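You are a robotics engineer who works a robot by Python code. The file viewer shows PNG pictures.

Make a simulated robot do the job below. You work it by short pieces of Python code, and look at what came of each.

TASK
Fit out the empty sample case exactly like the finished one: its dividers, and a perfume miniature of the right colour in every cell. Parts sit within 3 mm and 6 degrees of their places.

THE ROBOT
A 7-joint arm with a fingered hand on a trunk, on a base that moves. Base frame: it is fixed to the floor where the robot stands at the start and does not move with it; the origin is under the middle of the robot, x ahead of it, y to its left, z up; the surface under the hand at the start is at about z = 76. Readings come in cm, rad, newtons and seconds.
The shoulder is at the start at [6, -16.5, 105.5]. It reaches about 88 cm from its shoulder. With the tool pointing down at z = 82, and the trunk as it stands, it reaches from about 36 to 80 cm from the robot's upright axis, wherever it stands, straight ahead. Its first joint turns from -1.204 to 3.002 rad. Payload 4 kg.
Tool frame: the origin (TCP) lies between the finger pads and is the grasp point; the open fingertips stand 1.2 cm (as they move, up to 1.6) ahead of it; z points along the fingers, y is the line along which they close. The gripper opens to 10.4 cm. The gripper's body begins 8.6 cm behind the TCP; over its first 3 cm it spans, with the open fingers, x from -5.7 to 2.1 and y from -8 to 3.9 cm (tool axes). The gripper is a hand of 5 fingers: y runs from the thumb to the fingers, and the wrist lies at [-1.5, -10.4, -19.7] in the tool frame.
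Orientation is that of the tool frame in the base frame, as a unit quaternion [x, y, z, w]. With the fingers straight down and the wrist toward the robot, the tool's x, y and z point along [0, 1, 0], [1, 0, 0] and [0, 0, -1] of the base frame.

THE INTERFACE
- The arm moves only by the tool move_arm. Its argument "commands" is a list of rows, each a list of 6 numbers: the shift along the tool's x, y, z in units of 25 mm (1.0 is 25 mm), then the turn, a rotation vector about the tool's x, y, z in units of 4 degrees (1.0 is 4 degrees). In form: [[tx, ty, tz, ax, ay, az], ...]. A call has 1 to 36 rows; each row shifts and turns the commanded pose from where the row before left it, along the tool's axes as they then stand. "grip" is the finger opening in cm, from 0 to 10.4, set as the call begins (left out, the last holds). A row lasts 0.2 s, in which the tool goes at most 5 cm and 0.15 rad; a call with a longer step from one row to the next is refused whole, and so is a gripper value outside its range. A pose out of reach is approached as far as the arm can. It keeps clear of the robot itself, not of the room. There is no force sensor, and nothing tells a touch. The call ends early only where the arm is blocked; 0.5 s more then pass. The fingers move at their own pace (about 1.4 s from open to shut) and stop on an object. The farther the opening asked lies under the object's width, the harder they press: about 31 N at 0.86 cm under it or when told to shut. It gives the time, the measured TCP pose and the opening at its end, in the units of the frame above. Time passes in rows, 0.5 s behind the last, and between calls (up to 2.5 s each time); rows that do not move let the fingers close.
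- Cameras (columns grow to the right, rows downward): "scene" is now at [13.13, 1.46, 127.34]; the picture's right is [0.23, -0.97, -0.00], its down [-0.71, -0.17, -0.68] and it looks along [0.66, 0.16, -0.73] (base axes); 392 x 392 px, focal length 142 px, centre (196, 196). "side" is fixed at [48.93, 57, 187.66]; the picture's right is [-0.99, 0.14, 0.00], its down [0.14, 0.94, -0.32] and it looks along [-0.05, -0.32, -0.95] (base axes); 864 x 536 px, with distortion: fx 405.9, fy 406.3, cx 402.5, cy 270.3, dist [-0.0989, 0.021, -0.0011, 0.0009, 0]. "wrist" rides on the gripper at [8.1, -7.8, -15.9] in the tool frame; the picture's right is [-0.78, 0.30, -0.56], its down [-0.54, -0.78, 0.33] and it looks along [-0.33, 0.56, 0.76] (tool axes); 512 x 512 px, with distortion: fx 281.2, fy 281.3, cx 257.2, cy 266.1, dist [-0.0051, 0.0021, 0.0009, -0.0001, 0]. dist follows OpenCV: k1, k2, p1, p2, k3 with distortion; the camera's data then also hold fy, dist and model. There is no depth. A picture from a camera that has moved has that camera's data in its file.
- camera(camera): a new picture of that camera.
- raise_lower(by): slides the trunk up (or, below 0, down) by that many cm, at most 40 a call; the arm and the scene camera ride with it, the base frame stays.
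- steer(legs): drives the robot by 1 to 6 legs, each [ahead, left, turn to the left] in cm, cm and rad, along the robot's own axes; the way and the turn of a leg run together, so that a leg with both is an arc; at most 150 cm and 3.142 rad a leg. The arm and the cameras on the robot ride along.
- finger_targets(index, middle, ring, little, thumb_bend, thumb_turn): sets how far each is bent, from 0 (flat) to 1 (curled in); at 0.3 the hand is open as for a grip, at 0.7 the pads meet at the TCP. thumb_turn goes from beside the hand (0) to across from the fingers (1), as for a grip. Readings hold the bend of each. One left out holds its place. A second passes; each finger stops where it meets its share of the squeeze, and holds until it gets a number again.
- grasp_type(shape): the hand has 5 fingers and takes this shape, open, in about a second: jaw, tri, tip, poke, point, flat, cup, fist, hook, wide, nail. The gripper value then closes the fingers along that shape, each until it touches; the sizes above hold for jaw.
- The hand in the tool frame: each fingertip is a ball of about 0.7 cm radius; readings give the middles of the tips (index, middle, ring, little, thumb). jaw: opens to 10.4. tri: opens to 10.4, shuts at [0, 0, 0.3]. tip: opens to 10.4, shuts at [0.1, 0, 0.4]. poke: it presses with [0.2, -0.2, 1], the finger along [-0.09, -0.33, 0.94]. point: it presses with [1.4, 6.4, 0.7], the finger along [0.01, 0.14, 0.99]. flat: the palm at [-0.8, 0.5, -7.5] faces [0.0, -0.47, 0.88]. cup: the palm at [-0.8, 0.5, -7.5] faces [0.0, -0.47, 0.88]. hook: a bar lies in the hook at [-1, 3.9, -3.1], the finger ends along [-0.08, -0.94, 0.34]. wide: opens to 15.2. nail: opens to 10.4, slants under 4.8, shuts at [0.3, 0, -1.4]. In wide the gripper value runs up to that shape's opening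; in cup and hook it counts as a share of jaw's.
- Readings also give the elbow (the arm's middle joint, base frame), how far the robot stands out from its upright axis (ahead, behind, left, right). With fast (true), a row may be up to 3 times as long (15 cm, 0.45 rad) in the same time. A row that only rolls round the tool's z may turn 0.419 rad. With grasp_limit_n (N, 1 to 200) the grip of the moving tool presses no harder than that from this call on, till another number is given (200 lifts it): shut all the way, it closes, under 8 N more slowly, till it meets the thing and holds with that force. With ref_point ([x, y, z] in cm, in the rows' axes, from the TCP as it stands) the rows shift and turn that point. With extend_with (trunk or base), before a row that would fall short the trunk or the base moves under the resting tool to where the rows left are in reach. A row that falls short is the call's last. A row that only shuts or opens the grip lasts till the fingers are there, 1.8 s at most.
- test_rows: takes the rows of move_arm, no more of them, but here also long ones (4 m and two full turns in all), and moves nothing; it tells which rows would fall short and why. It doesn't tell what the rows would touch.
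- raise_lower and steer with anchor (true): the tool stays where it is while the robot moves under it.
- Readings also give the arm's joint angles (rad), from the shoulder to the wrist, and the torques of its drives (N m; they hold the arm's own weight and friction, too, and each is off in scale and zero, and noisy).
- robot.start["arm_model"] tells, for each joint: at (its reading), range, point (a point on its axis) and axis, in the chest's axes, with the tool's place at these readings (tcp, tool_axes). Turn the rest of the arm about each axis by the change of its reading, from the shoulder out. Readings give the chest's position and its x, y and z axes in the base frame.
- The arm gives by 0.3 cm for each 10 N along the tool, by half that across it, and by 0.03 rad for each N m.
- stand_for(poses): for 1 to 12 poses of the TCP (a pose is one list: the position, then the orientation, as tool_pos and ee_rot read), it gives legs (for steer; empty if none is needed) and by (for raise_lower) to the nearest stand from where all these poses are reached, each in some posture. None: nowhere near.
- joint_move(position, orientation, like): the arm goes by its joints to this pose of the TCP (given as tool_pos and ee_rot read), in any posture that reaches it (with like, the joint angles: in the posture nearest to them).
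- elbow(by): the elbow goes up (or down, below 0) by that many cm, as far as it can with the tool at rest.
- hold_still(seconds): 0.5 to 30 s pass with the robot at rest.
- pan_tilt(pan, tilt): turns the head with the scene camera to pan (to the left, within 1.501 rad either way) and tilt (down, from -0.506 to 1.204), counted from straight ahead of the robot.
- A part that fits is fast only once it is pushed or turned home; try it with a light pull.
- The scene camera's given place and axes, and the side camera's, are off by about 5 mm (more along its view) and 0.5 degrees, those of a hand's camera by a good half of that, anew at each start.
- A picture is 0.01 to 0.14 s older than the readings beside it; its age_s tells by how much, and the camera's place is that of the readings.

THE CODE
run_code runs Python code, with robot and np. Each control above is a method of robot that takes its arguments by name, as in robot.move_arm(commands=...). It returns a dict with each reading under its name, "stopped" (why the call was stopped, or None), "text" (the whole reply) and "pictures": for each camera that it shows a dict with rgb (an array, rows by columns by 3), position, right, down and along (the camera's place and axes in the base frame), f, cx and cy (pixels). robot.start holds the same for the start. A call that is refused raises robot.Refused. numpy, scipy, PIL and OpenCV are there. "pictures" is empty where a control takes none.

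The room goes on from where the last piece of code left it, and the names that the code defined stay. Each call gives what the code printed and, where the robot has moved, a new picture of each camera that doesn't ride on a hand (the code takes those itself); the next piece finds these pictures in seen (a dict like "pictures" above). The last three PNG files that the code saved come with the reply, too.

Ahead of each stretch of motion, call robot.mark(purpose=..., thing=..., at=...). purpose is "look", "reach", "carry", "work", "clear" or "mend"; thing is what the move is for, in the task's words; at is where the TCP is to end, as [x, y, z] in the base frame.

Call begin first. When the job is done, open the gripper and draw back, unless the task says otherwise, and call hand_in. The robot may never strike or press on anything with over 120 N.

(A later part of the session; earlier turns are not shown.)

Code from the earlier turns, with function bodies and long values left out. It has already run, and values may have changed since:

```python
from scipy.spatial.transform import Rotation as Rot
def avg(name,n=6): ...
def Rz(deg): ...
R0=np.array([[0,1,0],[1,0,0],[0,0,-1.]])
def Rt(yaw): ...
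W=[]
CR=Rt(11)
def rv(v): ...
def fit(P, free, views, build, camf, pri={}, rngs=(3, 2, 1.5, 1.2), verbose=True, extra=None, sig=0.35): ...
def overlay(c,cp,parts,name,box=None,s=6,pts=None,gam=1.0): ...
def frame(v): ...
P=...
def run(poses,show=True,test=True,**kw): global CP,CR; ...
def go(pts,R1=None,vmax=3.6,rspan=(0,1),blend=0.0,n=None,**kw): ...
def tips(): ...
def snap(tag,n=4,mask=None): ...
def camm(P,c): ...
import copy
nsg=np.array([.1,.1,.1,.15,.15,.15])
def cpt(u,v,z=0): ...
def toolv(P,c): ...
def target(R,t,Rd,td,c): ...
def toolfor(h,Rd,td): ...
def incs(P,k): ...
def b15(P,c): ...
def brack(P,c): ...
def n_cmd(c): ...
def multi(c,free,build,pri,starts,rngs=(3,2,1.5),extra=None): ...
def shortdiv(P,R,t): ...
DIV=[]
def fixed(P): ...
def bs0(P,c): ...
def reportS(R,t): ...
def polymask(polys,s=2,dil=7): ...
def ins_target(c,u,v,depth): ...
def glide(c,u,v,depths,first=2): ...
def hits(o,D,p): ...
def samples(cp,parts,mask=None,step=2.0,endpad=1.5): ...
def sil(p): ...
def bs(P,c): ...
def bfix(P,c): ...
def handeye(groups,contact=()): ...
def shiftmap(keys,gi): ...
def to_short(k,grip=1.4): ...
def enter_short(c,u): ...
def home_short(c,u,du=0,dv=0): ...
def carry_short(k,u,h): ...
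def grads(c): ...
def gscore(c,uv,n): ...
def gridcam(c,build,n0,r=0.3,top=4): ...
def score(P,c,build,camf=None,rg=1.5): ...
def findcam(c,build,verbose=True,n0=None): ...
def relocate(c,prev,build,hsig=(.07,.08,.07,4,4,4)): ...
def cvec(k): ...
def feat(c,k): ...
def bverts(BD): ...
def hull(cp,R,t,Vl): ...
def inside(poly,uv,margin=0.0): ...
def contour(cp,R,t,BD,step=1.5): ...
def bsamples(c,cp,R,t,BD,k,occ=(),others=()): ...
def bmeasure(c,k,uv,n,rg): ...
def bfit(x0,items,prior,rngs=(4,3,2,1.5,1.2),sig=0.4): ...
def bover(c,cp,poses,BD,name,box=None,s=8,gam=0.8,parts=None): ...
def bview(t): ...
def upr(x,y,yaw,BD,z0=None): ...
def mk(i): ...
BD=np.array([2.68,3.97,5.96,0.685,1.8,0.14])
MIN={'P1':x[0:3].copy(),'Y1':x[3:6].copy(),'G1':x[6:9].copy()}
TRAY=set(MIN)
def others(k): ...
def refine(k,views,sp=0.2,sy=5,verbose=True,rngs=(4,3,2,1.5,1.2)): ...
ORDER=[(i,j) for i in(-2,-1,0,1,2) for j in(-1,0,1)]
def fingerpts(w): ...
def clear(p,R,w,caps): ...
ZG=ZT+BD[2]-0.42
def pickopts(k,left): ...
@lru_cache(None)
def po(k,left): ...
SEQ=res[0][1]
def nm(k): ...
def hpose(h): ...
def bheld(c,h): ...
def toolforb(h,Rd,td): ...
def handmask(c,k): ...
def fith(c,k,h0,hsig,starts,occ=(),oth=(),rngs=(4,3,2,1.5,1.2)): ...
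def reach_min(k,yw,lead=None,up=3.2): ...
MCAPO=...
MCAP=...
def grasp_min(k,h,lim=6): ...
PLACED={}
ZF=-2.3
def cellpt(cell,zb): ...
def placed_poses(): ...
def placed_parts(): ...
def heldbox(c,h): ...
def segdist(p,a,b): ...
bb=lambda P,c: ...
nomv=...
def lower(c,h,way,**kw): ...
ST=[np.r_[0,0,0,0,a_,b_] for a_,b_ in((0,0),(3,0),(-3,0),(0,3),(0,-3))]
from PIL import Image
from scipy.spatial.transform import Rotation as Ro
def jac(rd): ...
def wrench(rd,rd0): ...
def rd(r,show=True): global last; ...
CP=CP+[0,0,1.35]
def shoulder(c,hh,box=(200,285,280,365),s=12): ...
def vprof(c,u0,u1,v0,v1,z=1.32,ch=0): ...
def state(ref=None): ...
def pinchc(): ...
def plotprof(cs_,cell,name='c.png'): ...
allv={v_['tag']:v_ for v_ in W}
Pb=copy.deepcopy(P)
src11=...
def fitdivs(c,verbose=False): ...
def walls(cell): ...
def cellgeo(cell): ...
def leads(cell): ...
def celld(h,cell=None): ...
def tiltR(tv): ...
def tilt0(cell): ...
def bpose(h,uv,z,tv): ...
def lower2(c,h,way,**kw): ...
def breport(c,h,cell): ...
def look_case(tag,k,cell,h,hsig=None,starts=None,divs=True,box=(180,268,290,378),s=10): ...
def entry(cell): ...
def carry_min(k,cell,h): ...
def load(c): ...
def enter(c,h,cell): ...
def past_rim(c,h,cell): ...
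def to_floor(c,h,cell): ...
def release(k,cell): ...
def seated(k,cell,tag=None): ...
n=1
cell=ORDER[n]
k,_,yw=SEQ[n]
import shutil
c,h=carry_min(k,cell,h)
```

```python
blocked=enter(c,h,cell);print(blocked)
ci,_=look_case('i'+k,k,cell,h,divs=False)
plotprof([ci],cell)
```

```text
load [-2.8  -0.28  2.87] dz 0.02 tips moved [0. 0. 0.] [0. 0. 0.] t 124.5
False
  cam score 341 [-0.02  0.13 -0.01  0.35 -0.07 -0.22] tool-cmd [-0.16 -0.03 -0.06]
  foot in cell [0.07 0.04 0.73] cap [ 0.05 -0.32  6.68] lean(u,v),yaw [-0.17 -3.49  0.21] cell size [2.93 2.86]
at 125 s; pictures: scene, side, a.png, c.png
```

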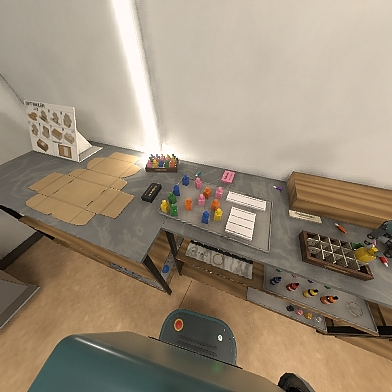

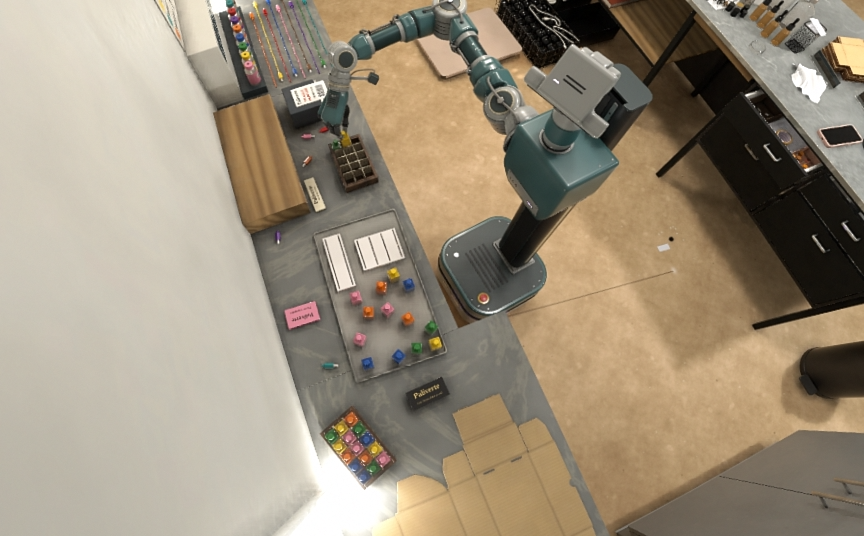

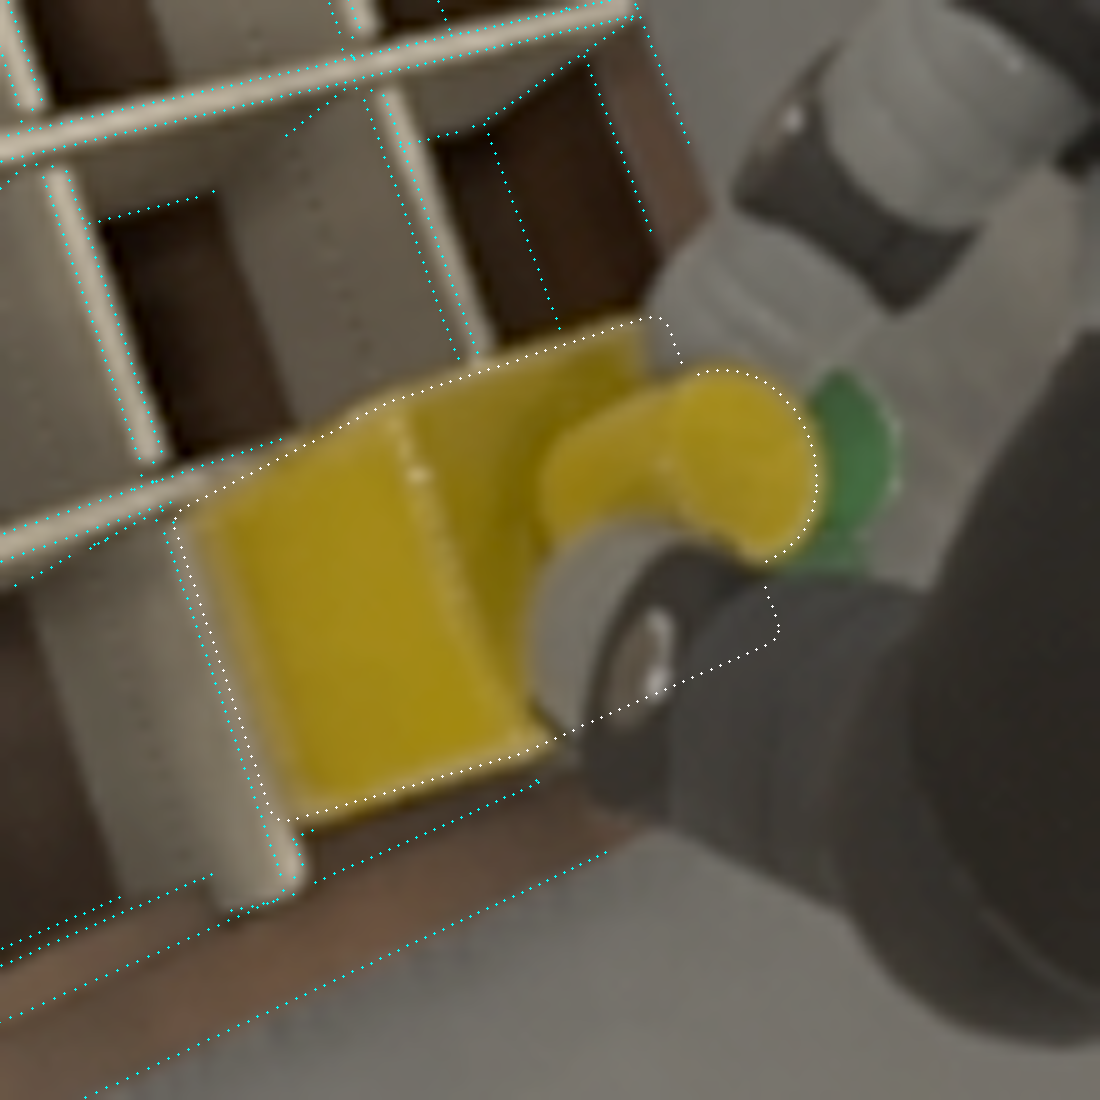

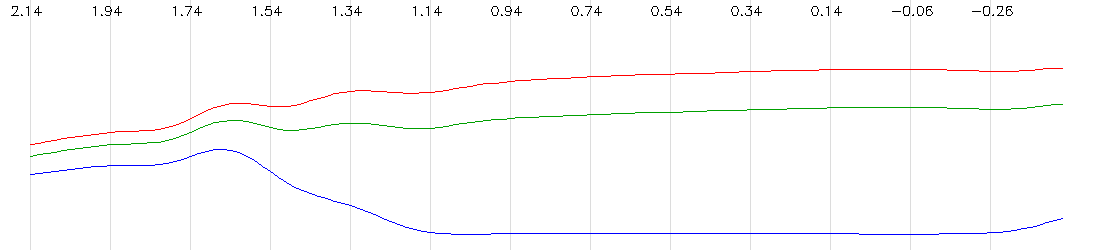

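```python
fitdivs(ci);print(walls(cell))
blocked=past_rim(ci,h,cell)
if not blocked:
    blocked=to_floor(ci,h,cell)
    if not blocked:
        release(k,cell);cr=seated(k,cell)
print(blocked)
```

```text
[[-7.65 -4.71]
 [-1.27  1.53]]
  load [ 0.87  1.02 -0.43] dz -0.02 tips moved [0. 0. 0.] [0. 0. 0.] t 125.6
  load [ 2.01 -0.53 12.24] dz 0.68 tips moved [0. 0. 0.] [-0.07  0.04  0.05] t 126.4
True
at 126 s; pictures: scene, side
```

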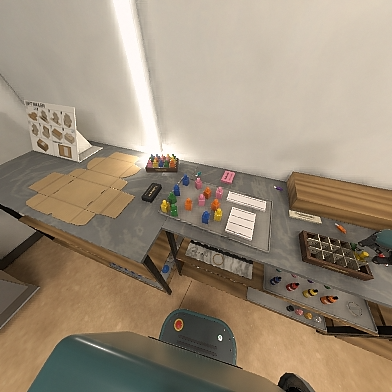

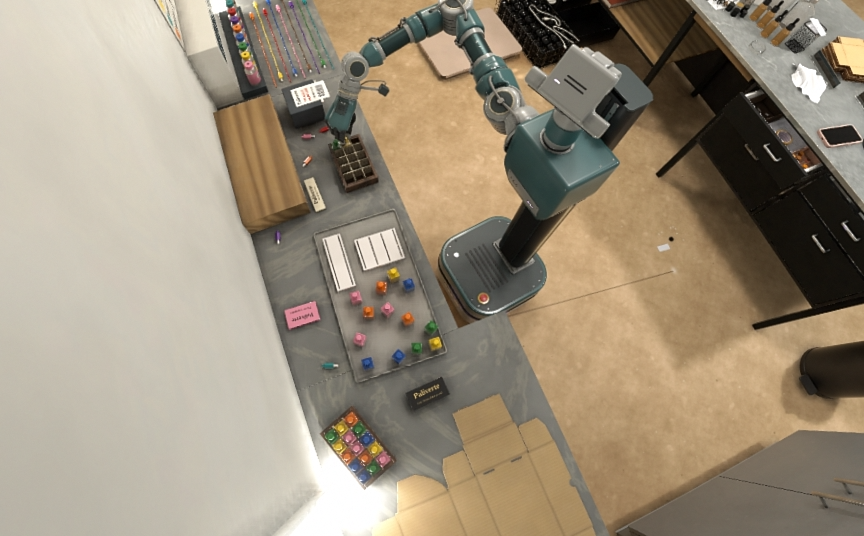

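```python
print(last['text']);print(CP);print(wrench(last,ci['rd']))
cj,_=look_case('j'+k,k,cell,h,divs=False,box=(160,230,330,400),s=6)
r2=robot.camera(camera='side');s_=r2['pictures']['side']
Image.fromarray(s_['rgb'][90:200,290:400]).resize((990,990),Image.BICUBIC).save('b.png')
s_=avg('scene',4)
Image.fromarray(s_['rgb'][215:295,312:392]).resize((960,960),Image.BICUBIC).save('c.png')
```

```text
time_s: 126.4
tool_pos: [54.46, -24.24, 82.28]
ee_rot: [0.281, 0.959, 0.024, 0.032]
opening: 0.98
shape: tip
bend: [0.66, 1.0, 1.0, 1.0, 0.66, 1.0]
fingertips: [[0.13, 1.17, 0.38], [-0.84, -0.24, -5.8], [-2.45, -0.47, -6.46], [-3.72, -0.58, -6.97], [-0.1, -1.16, 0.33]]
joint angles: [1.028, 1.808, -1.264, 1.789, 2.185, -0.787, -0.956]
joint torques: [-0.21, 5.45, 2.13, -0.02, -0.16, -0.26, -0.07]
elbow: [18.86, -42.51, 109.23]
joints allow a turn about the tool's z of: [0.349, -2.618]
trunk travel left (down, up): [-55.0, 36.0]
robot x, y, heading: [0.27, 4.22, 0.353]
stands out: [46.0, 24.0, 24.0, 58.5]
chest position: [0.68, 3.63, 105.48]
chest axes: [[0.9396, 0.3422, 0.0003], [-0.3422, 0.9396, 0.0033], [0.0009, -0.0032, 1.0]]
head pan, tilt: [0.23, 0.822]
[ 54.33 -24.23  81.68]
(array([ 2.01, -0.53, 12.24]), array([-0.48,  0.13,  0.32,  0.18, -0.  ,  0.36,  0.01]), array([ 3.15, -2.07, 12.52,  0.47,  0.38,  0.56]))
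  cam score 335 [-0.05 -0.01 -0.02  0.4   0.37 -0.33] tool-cmd [ 0.11 -0.03  0.6 ]
  foot in cell [ 0.13 -0.31 -2.77] cap [0.14 0.09 3.17] lean(u,v),yaw [ 0.11  3.9  -0.21] cell size [2.94 2.8 ]
at 126 s; pictures: a.png, b.png, c.png
```

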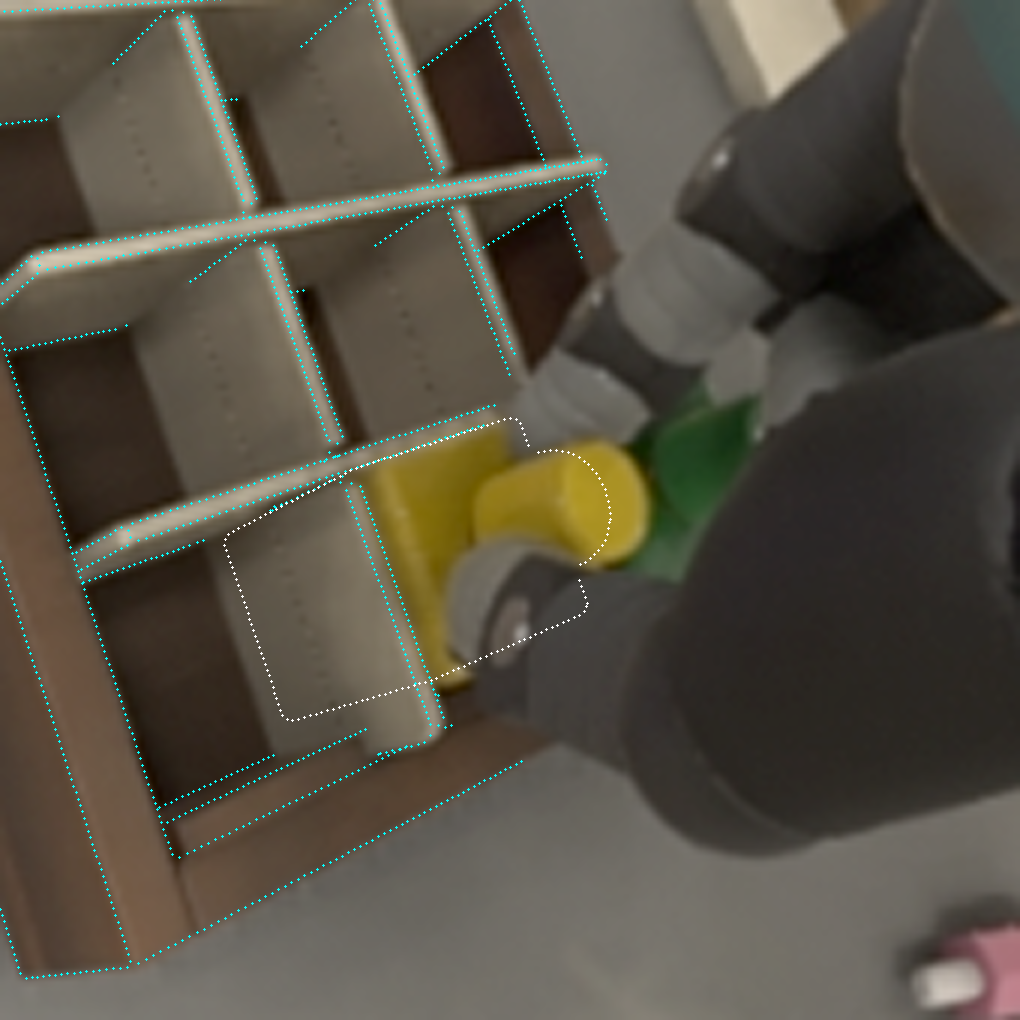

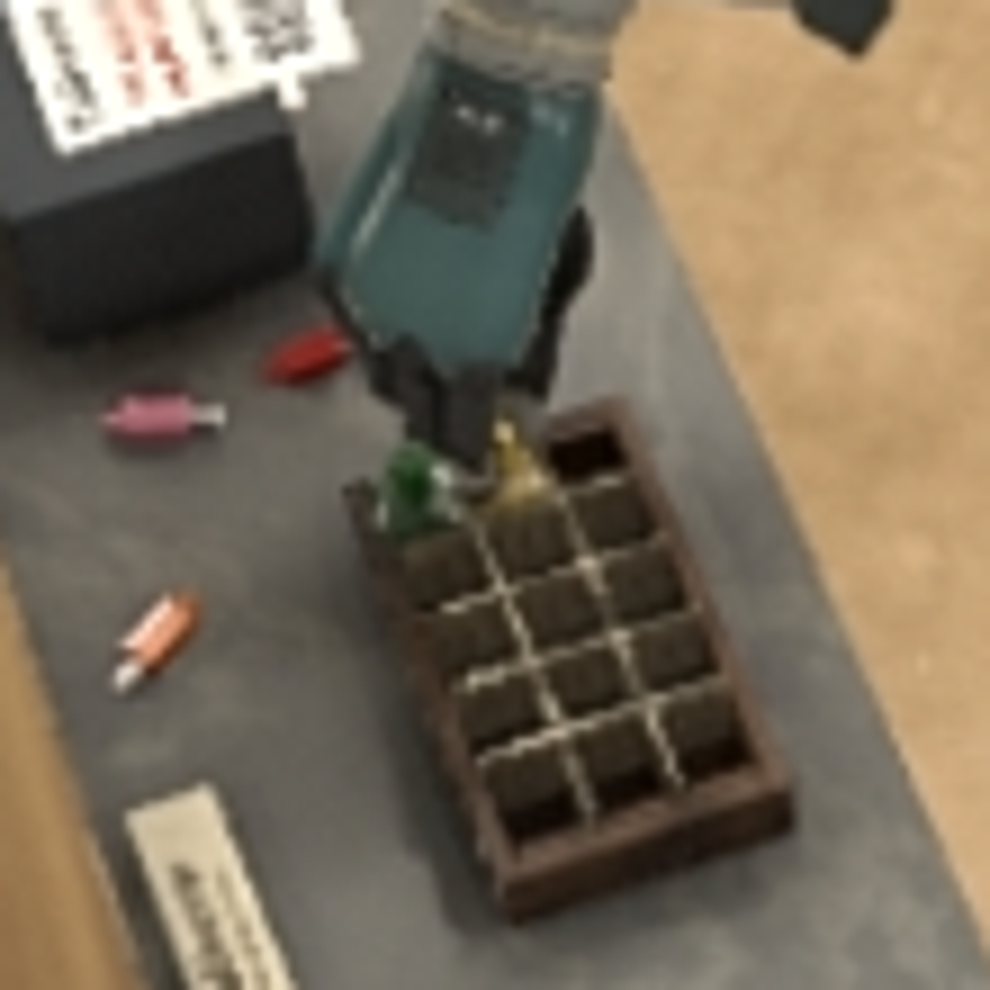

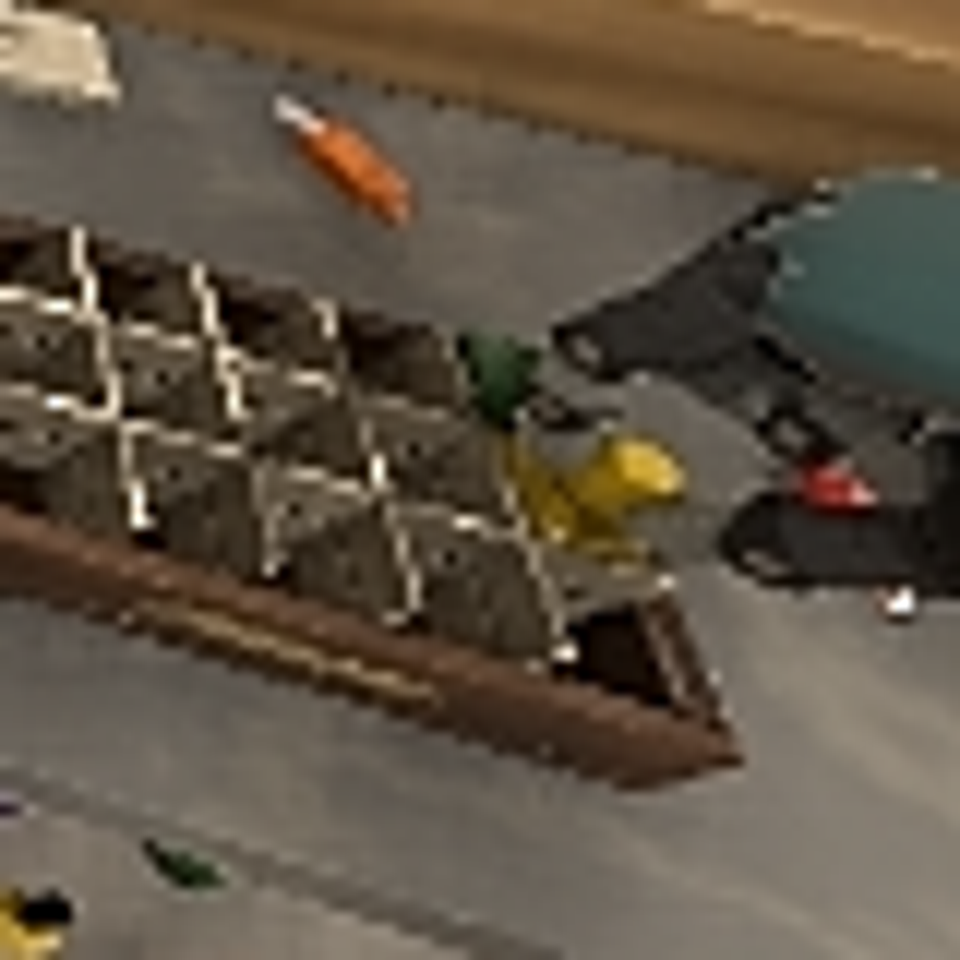

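```python
def lower2(c,h,way,**kw):
    p,Rl=toolv(P,c);cp_,cR_=c['cmd'];out=[];p0,R0_=CP,CR
    for w_ in way:
        pd,Rd=toolforb(h,*bpose(h,*w_));p1=pd-(p-cp_);R1=cR_@Rl.T@Rd
        w=Rot.from_matrix(R0_.T@R1).as_rotvec()
        if np.linalg.norm(w)>0.14: out.append(((p0+p1)/2,R0_@rv(w/2)))
        out.append((p1,R1));p0,R0_=p1,R1
    if kw.pop('dry',False): return out
    return run(out,test=False,show=False,**kw)
# check against the step that was right
cc,_=cellgeo(cell)
o_=lower2(c,h,[(cc+[0.08,-0.1],0.7,tilt0(cell)*0.45)],dry=True);print(o_[-1][0],ci['cmd'][0],np.degrees(Ro.from_matrix(o_[-1][1]@ci['cmd'][1].T).as_rotvec()))
robot.mark(purpose='clear',thing=nm(k),at=list(CP+[0,0,0.7]))
run([(CP+[0,0,0.7],CR),(CP+[0,0,0.7],CR),(CP+[0,0,0.7],CR)],grip=2.3,test=False,show=False);PLACED[cell]=k;state(ci['rd']);print(last['time_s'])
P['L2'][1]=-1.55;P['L2'][3]=0
cr=seated(k,cell)
bb0=bb
def bb(P,c): return fixed(P)+placed_parts()+([heldbox(c,c['h'])] if 'h' in c else [])
fitdivs(cr,True)
overlay(cr,camm(P,cr),bb(P,cr),'a.png',(30,150,310,430),4,gam=0.7);None
```

```text
[ 55.03 -24.22  85.84] [ 55.03 -24.22  85.84] [0.02 0.01 0.02]
dev [ 0.24 -0.06 -0.08] open 2.26 tips [-0.06, 1.82, 0.42] [-0.05, -1.77, 0.25] F [ 1.11  0.27 -0.19]
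127.5
  cam score 354 [-0.15  0.02 -0.09  0.25  0.14 -0.26] tool-cmd [ 0.02 -0.08 -0.08]
  seated (u,v,z,yaw) [ 0.06 -0.   -0.01 -0.35] [0.02 0.08 0.09 1.25] [('rY1', 32, 25.6, 0.21)]
[('rY1', 1342, 0.2)]
  n_rY1 [-0.158, 0.022, -0.098, 0.291, 0.117, -0.186] +- [0.026, 0.036, 0.027, 0.152, 0.124, 0.083]
  L1 [0.021, 1.627, 1.343, -0.122, -0.041, -0.07] +- [0.008, 0.094]
  L2 [-0.024, -1.51, 1.32, -0.031, -0.507, 0.0] +- [0.014, 0.15]
  D1 [-4.6, 0.037, 1.32, 90.154, 0.0, 0.0] +- [0.015, 0.039, 0.286]
  D2 [-1.546, 0.028, 1.32, 89.056, 0.0, 0.0] +- [0.011, 0.03, 0.151]
  D3 [1.561, 0.004, 1.32, 88.975, 0.0, 0.0] +- [0.011, 0.028, 0.16]
  D4 [4.67, -0.07, 1.32, 89.583, 0.0, 0.0] +- [0.011, 0.025, 0.172]
at 127 s; pictures: scene, side, b.png, a.png
```

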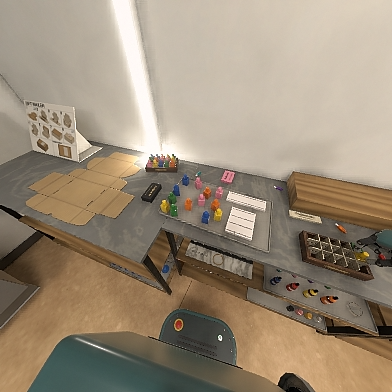

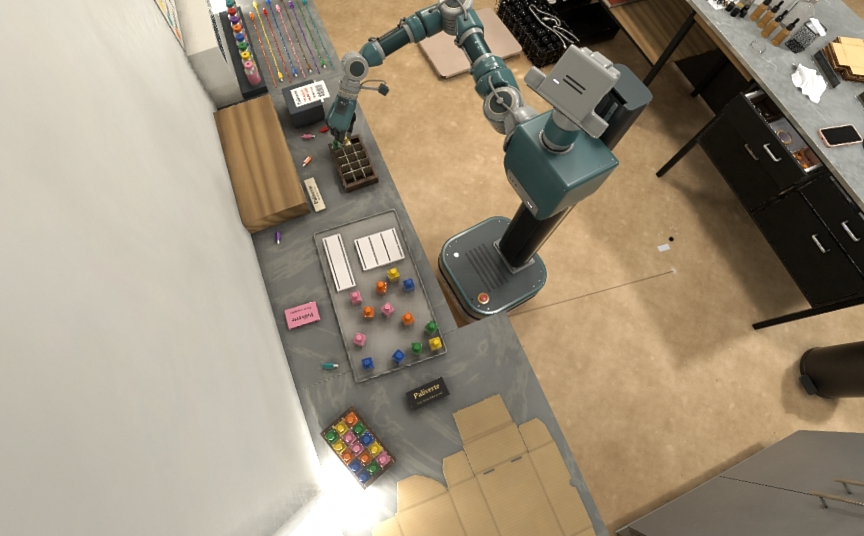

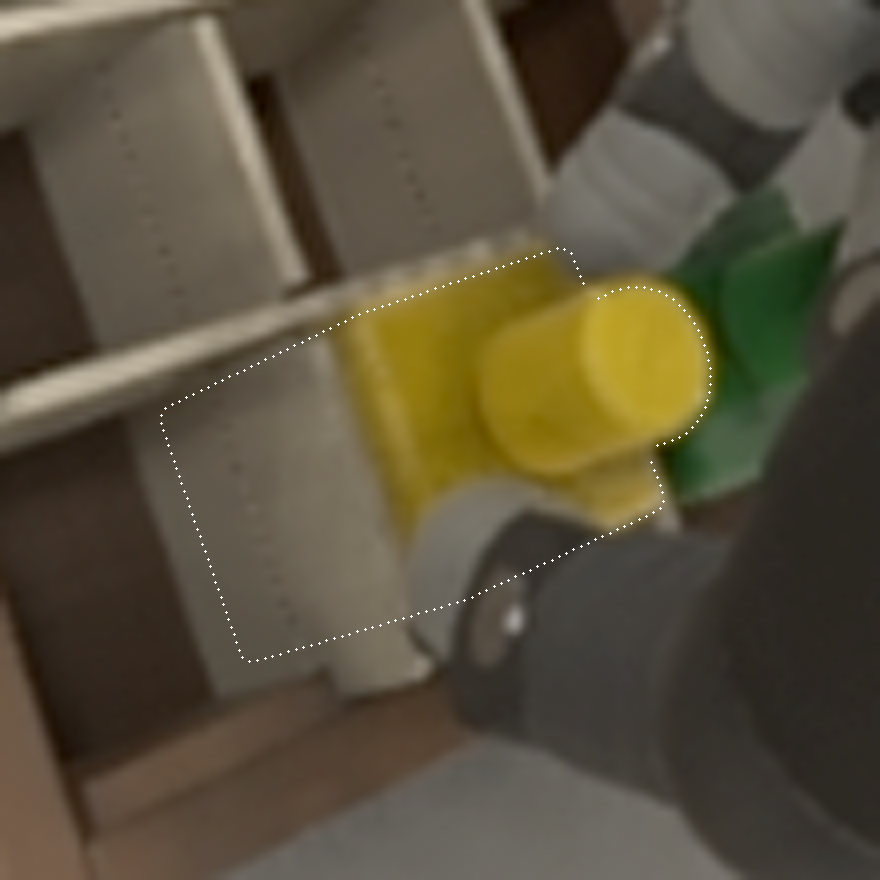

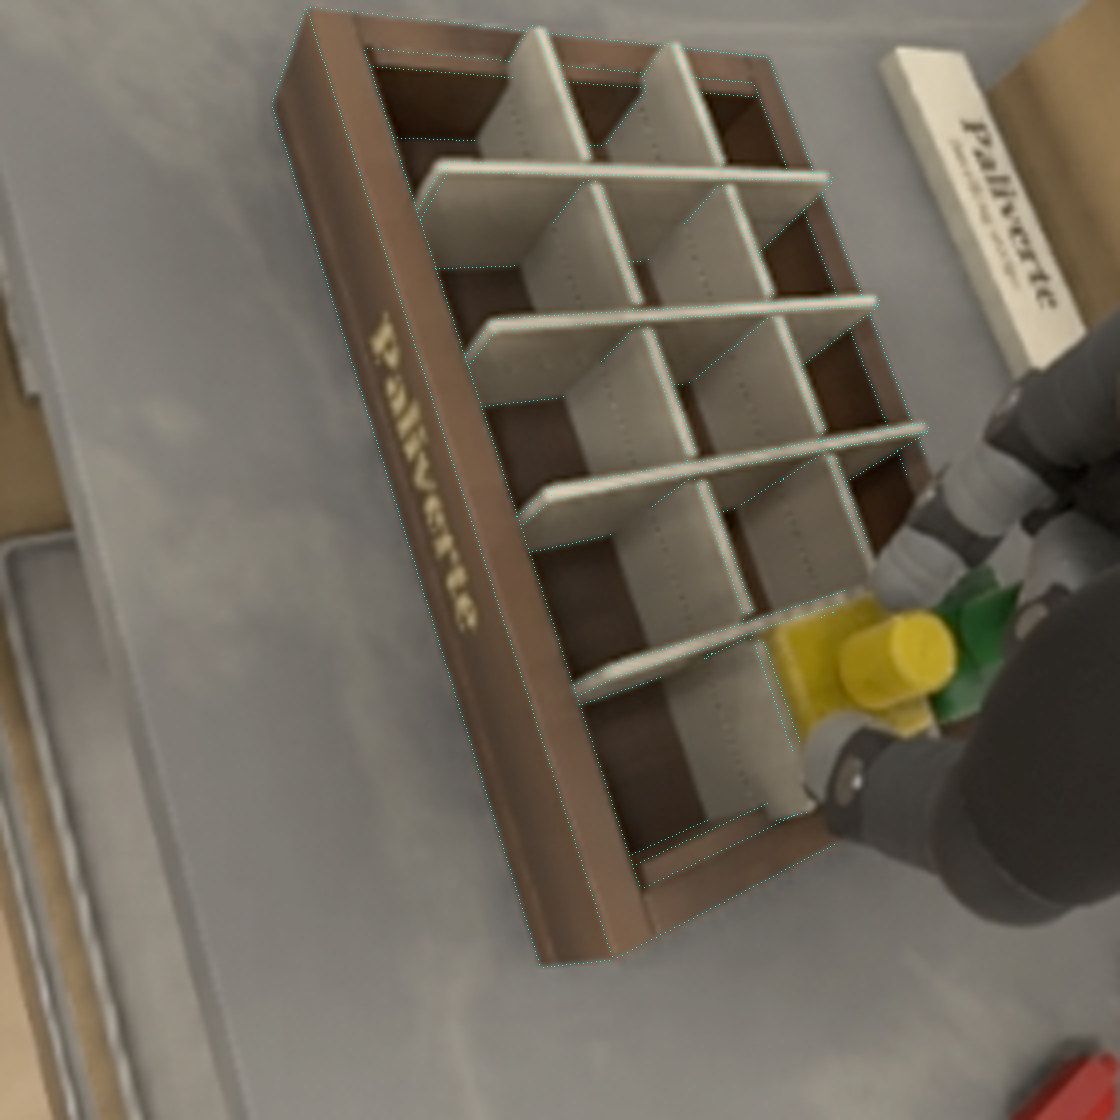

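```python
MID={'L1':(1,1.6,0),'L2':(1,-1.5,0),'D1':(0,-4.62,89.8),'D2':(0,-1.55,89.3),'D3':(0,1.55,89.3),'D4':(0,4.65,89.6)}
def fitdivs(c,verbose=False):
    for k_,(i_,v_,y_) in MID.items():P[k_][i_]=(P[k_][i_]+v_)/2;P[k_][3]=(P[k_][3]+y_)/2
    fr=['n_'+c['tag']]+[(k_,[1,3]) for k_ in('L1','L2')]+[(k_,[0,1,3]) for k_ in DIV]
    pri={'n_'+c['tag']:(0,nsg*2),**{k_:(P[k_].copy(),np.array([.04,.04,.3,0.2 if k_[0]=='L' else 0.6,1,1])) for k_ in nomv}}
    fit(P,fr,[c],bb,camm,pri=pri,rngs=(1.5,1.2),verbose=verbose)
n=2;cell=ORDER[n];k,_,yw=SEQ[n];print(cell,k,yw,MIN[k],leads(cell))
c,h=reach_min(k,yw)
Image.fromarray(c['rgb']).resize((1024,1024),Image.BICUBIC).save('b.png')
```

```text
(-2, 1) O2 37.525981884079144 [54.11 30.92 82.53] (array([0., 0.]), array([ 1., -1.]))
t 132.0 cmd [54.16 30.85 82.28] dev [ 0.13 -0.14 -0.07] drot [-0.05 -0.1   0.11] open 2.38 stop None q [1.26, 0.354, -1.258, 1.648, 0.782, -1.381, 0.902] chest z 105.24
  h [-0.09  0.35  0.32 44.55 -0.03  0.11] sd [0.03 0.03 0.05 0.76 0.25 0.26] [('gO2', 83, 76.9, 0.15)]
at 132 s; pictures: scene, side, a.png, b.png
```

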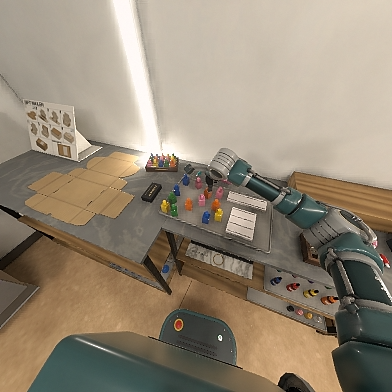

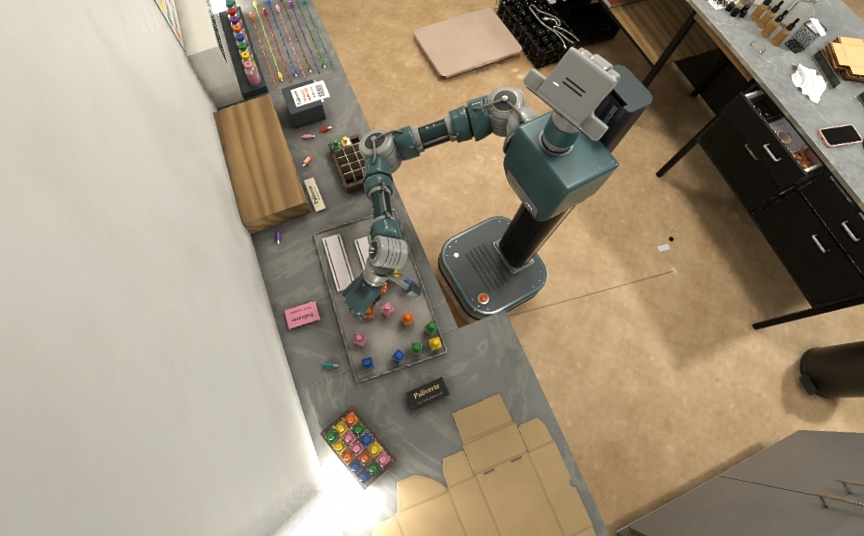

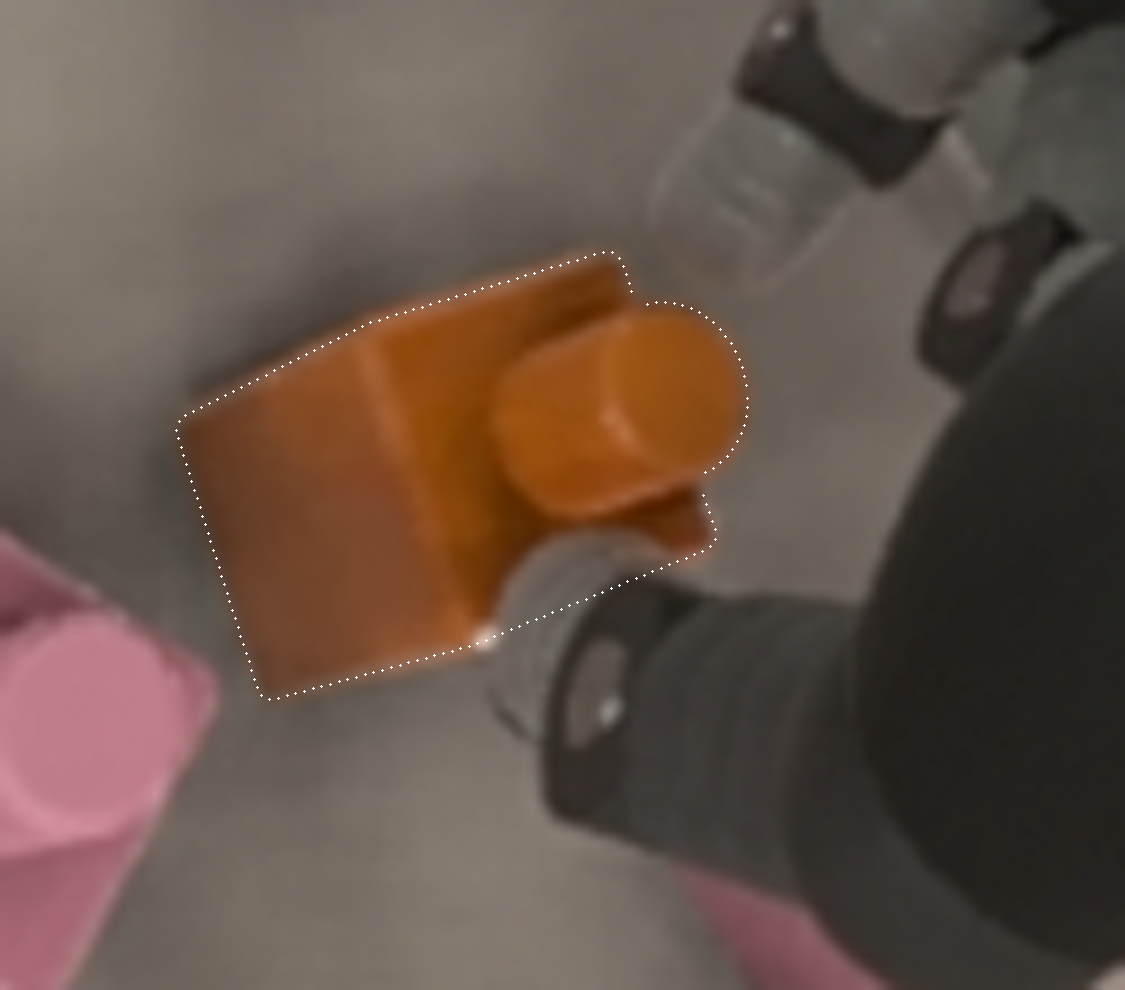

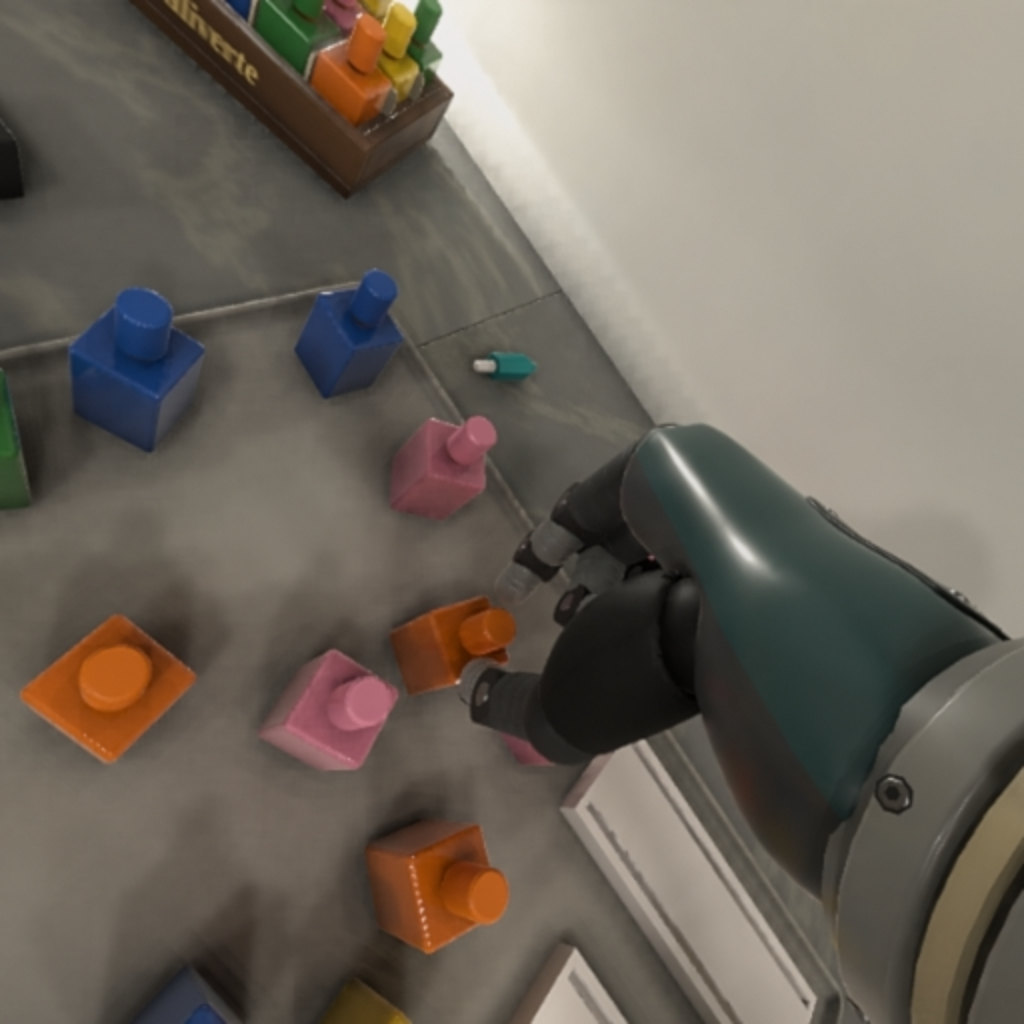

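```python
P['n_gO2']=P['n_gO2']*0
cg=c
for k_ in ['O2','O1','P2','P3']:
    x_=MIN[k_].copy();refine(k_,[cg]);MIN[k_]=x_
for k_ in ['O3','B2','B3']:
    refine(k_,[cg],sp=0.4,sy=8,rngs=(8,6,4,3,2,1.5,1.2))
bover(cg,camm(P,cg),[upr(*MIN[k_],BD) for k_ in ['O3','B2','B3','P3','P2','O1','G3']],BD,'b.png',(0,110,280,490),3)
c,h=grasp_min(k,h)
assert 0.7<last['opening']<1.4
c,h=carry_min(k,cell,h)
```

```text
O2 [53.98 30.81 82.64] moved [-0.12 -0.11  0.12] [0.02 0.01 0.75] [('gO2', 83, 73.9, 0.16)]
O1 [49.57 24.24 76.08] moved [-0.13 -0.13  0.1 ] [0.01 0.01 0.65] [('gO2', 145, 110.1, 0.18)]
P2 [48.75 30.75 32.71] moved [-0.14 -0.16  2.58] [0.01 0.01 0.66] [('gO2', 116, 69.5, 0.24)]
P3 [57.2  37.79 61.15] moved [-0.16 -0.1   0.05] [0.02 0.01 1.27] [('gO2', 113, 87.0, 0.14)]
O3 [43.66 34.14 24.58] moved [-0.17  0.04  2.99] [0.01 0.01 0.35] [('gO2', 154, 113.8, 0.27)]
B2 [47.55 43.74 40.79] moved [-0.17 -0.15  3.27] [0.01 0.01 0.67] [('gO2', 152, 91.7, 0.29)]
B3 [55.87 44.48  7.31] moved [-0.17 -0.22  3.92] [0.02 0.02 1.32] [('gO2', 123, 78.0, 0.27)]
open 0.96
tips [0.04, 0.98, 0.35] [-0.78, -0.21, -5.36] [0.01, -1.37, 0.17] bend [0.66, 0.98, 1.0, 1.0, 0.64, 1.0]
  h [-0.16  0.04  0.33 46.92  0.63  1.17] sd [0.04 0.03 0.04 0.92 0.41 0.48] [('cO2', 77, 70.5, 0.11)]
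near True False
t 139.5 cmd [ 51.54 -25.14  86.99] dev [ 0.18 -0.03 -0.13] drot [0.2  0.33 0.04] open 0.96 stop None q [1.075, 1.899, -1.189, 1.855, 2.168, -0.932, -0.833] chest z 105.42
open 0.96
tips [0.04, 0.98, 0.35] [-0.81, -0.22, -5.94] [0.01, -1.37, 0.17] bend [0.66, 1.0, 1.0, 1.0, 0.64, 1.0]
  cam score 362 [-0.04 -0.03 -0.01  0.22  0.08 -0.26] tool-cmd [-0.02  0.04 -0.06]
  h [-0.15  0.01  0.33 46.48  1.35  2.43] sd [0.04 0.03 0.04 0.84 0.44 0.51] [('hO2', 84, 74.5, 0.15)]
  foot in cell [-0.11  0.28  1.84] cap [-0.13  0.14  7.79] lean(u,v),yaw [-0.23 -1.34 -0.54] cell size [2.95 2.83]
at 140 s; pictures: scene, side, b.png, a.png
```

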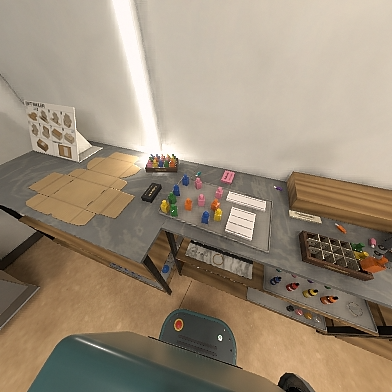

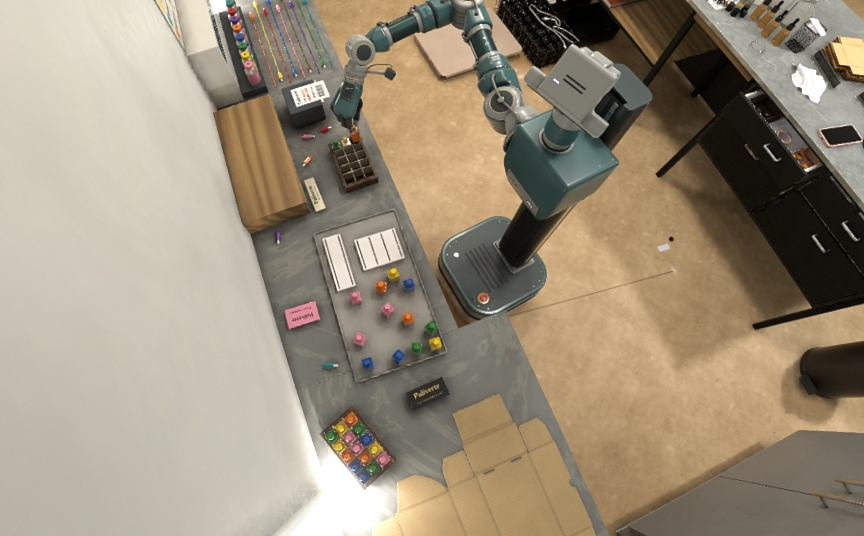

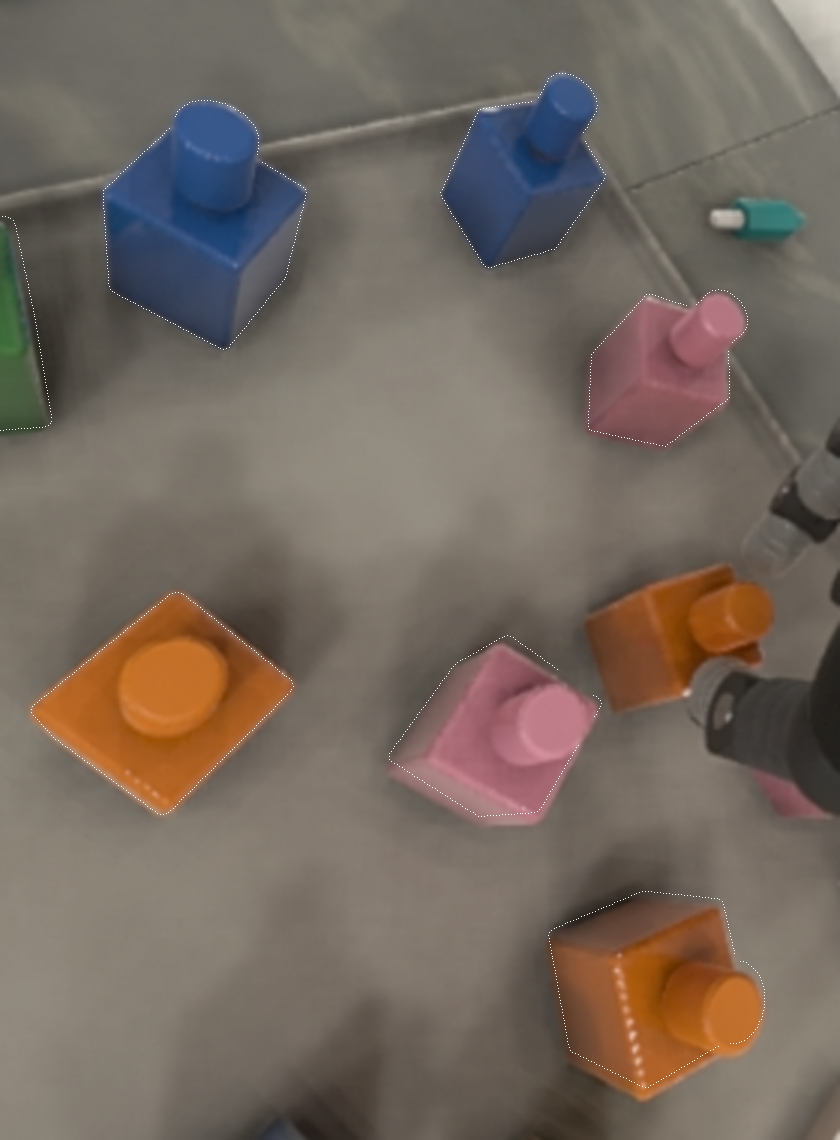

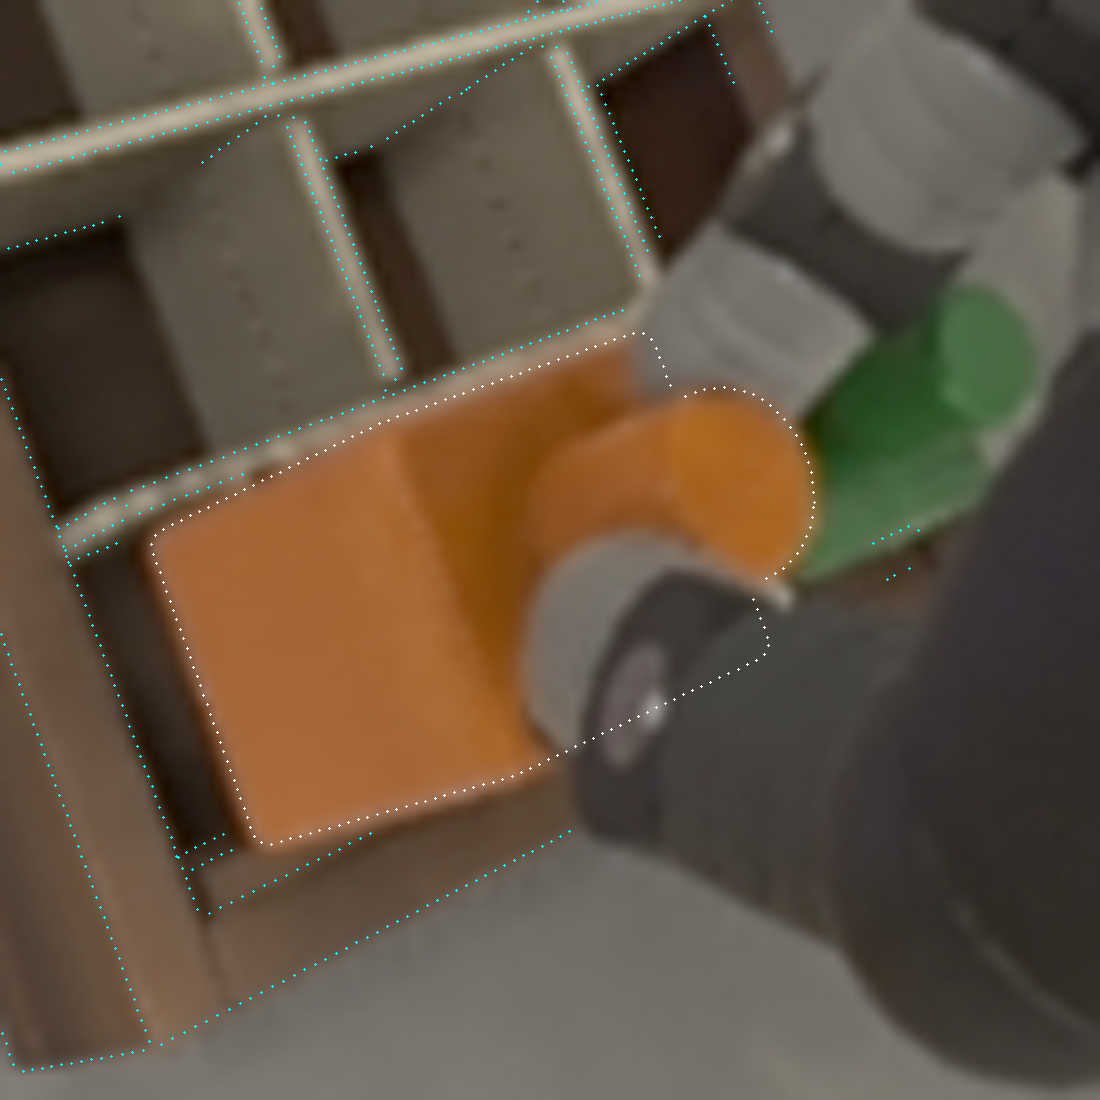

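```python
for k_ in ['O3','B2','B3']: MIN[k_][:2]+=[0.14,0.12]
MIN['P2'][2]+=2
PINCH=np.array([-0.08,0.06]);AIM=np.array([0.2,0.0])
def reach_min(k,yw,lead=None):
    G=np.r_[MIN[k][:2],ZG]-Rt(yw)@np.array([PINCH[1]-AIM[0],PINCH[0]-AIM[1],0])
    robot.mark(purpose='reach',thing=nm(k),at=list(G))
    zt=86.3
    pts=[np.r_[CP[:2],zt],np.r_[G[:2],zt],G]
    go(pts,Rt(yw),vmax=4.2,blend=[1.8,1.7],rspan=(0.08,0.88),**({'grip':lead} if lead else {}))
    c=snap('g'+k,mask=MCAPO);P['n_'+c['tag']]=n_cmd(c)*0.6
    p,Rl=toolv(P,c);A=R0@Rl.T;R,t=upr(*MIN[k],BD);w=np.degrees(Rot.from_matrix(A@Rz(yw)).as_rotvec())
    h0=np.r_[A@(t-p),MIN[k][2]-yw+w[2],w[0],w[1]]
    h=fith(c,k,h0,np.array([.25,.25,.06,6,.3,.3]),[np.zeros(6)],oth=others(k))
    bover(c,camm(P,c),[bheld(c,h)],BD,'a.png',(175,270,300,380),7)
    return c,h
blocked=enter(c,h,cell);print(blocked)
ci,hi=look_case('i'+k,k,cell,h,[.05,.05,.03,2,1.5,1.5],ST[:1]);print(walls(cell))
```

```text
load [-1.83 -0.7   1.41] dz 0.05 tips moved [0. 0. 0.] [0. 0. 0.] t 140.6
False
  cam score 360 [-0.01  0.02 -0.01  0.29  0.21 -0.23] tool-cmd [-0.19 -0.03 -0.11]
  h [-0.17 -0.    0.33 46.28  1.98  2.68] sd [0.03 0.03 0.03 0.78 0.42 0.45] [('iO2', 84, 71.8, 0.17)]
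  foot in cell [0.06 0.18 0.76] cap [0.06 0.1  6.72] lean(u,v),yaw [-0.03 -0.84 -0.16] cell size [2.97 2.83]
[[-7.65 -4.68]
 [ 1.72  4.55]]
at 141 s; pictures: scene, side, a.png
```

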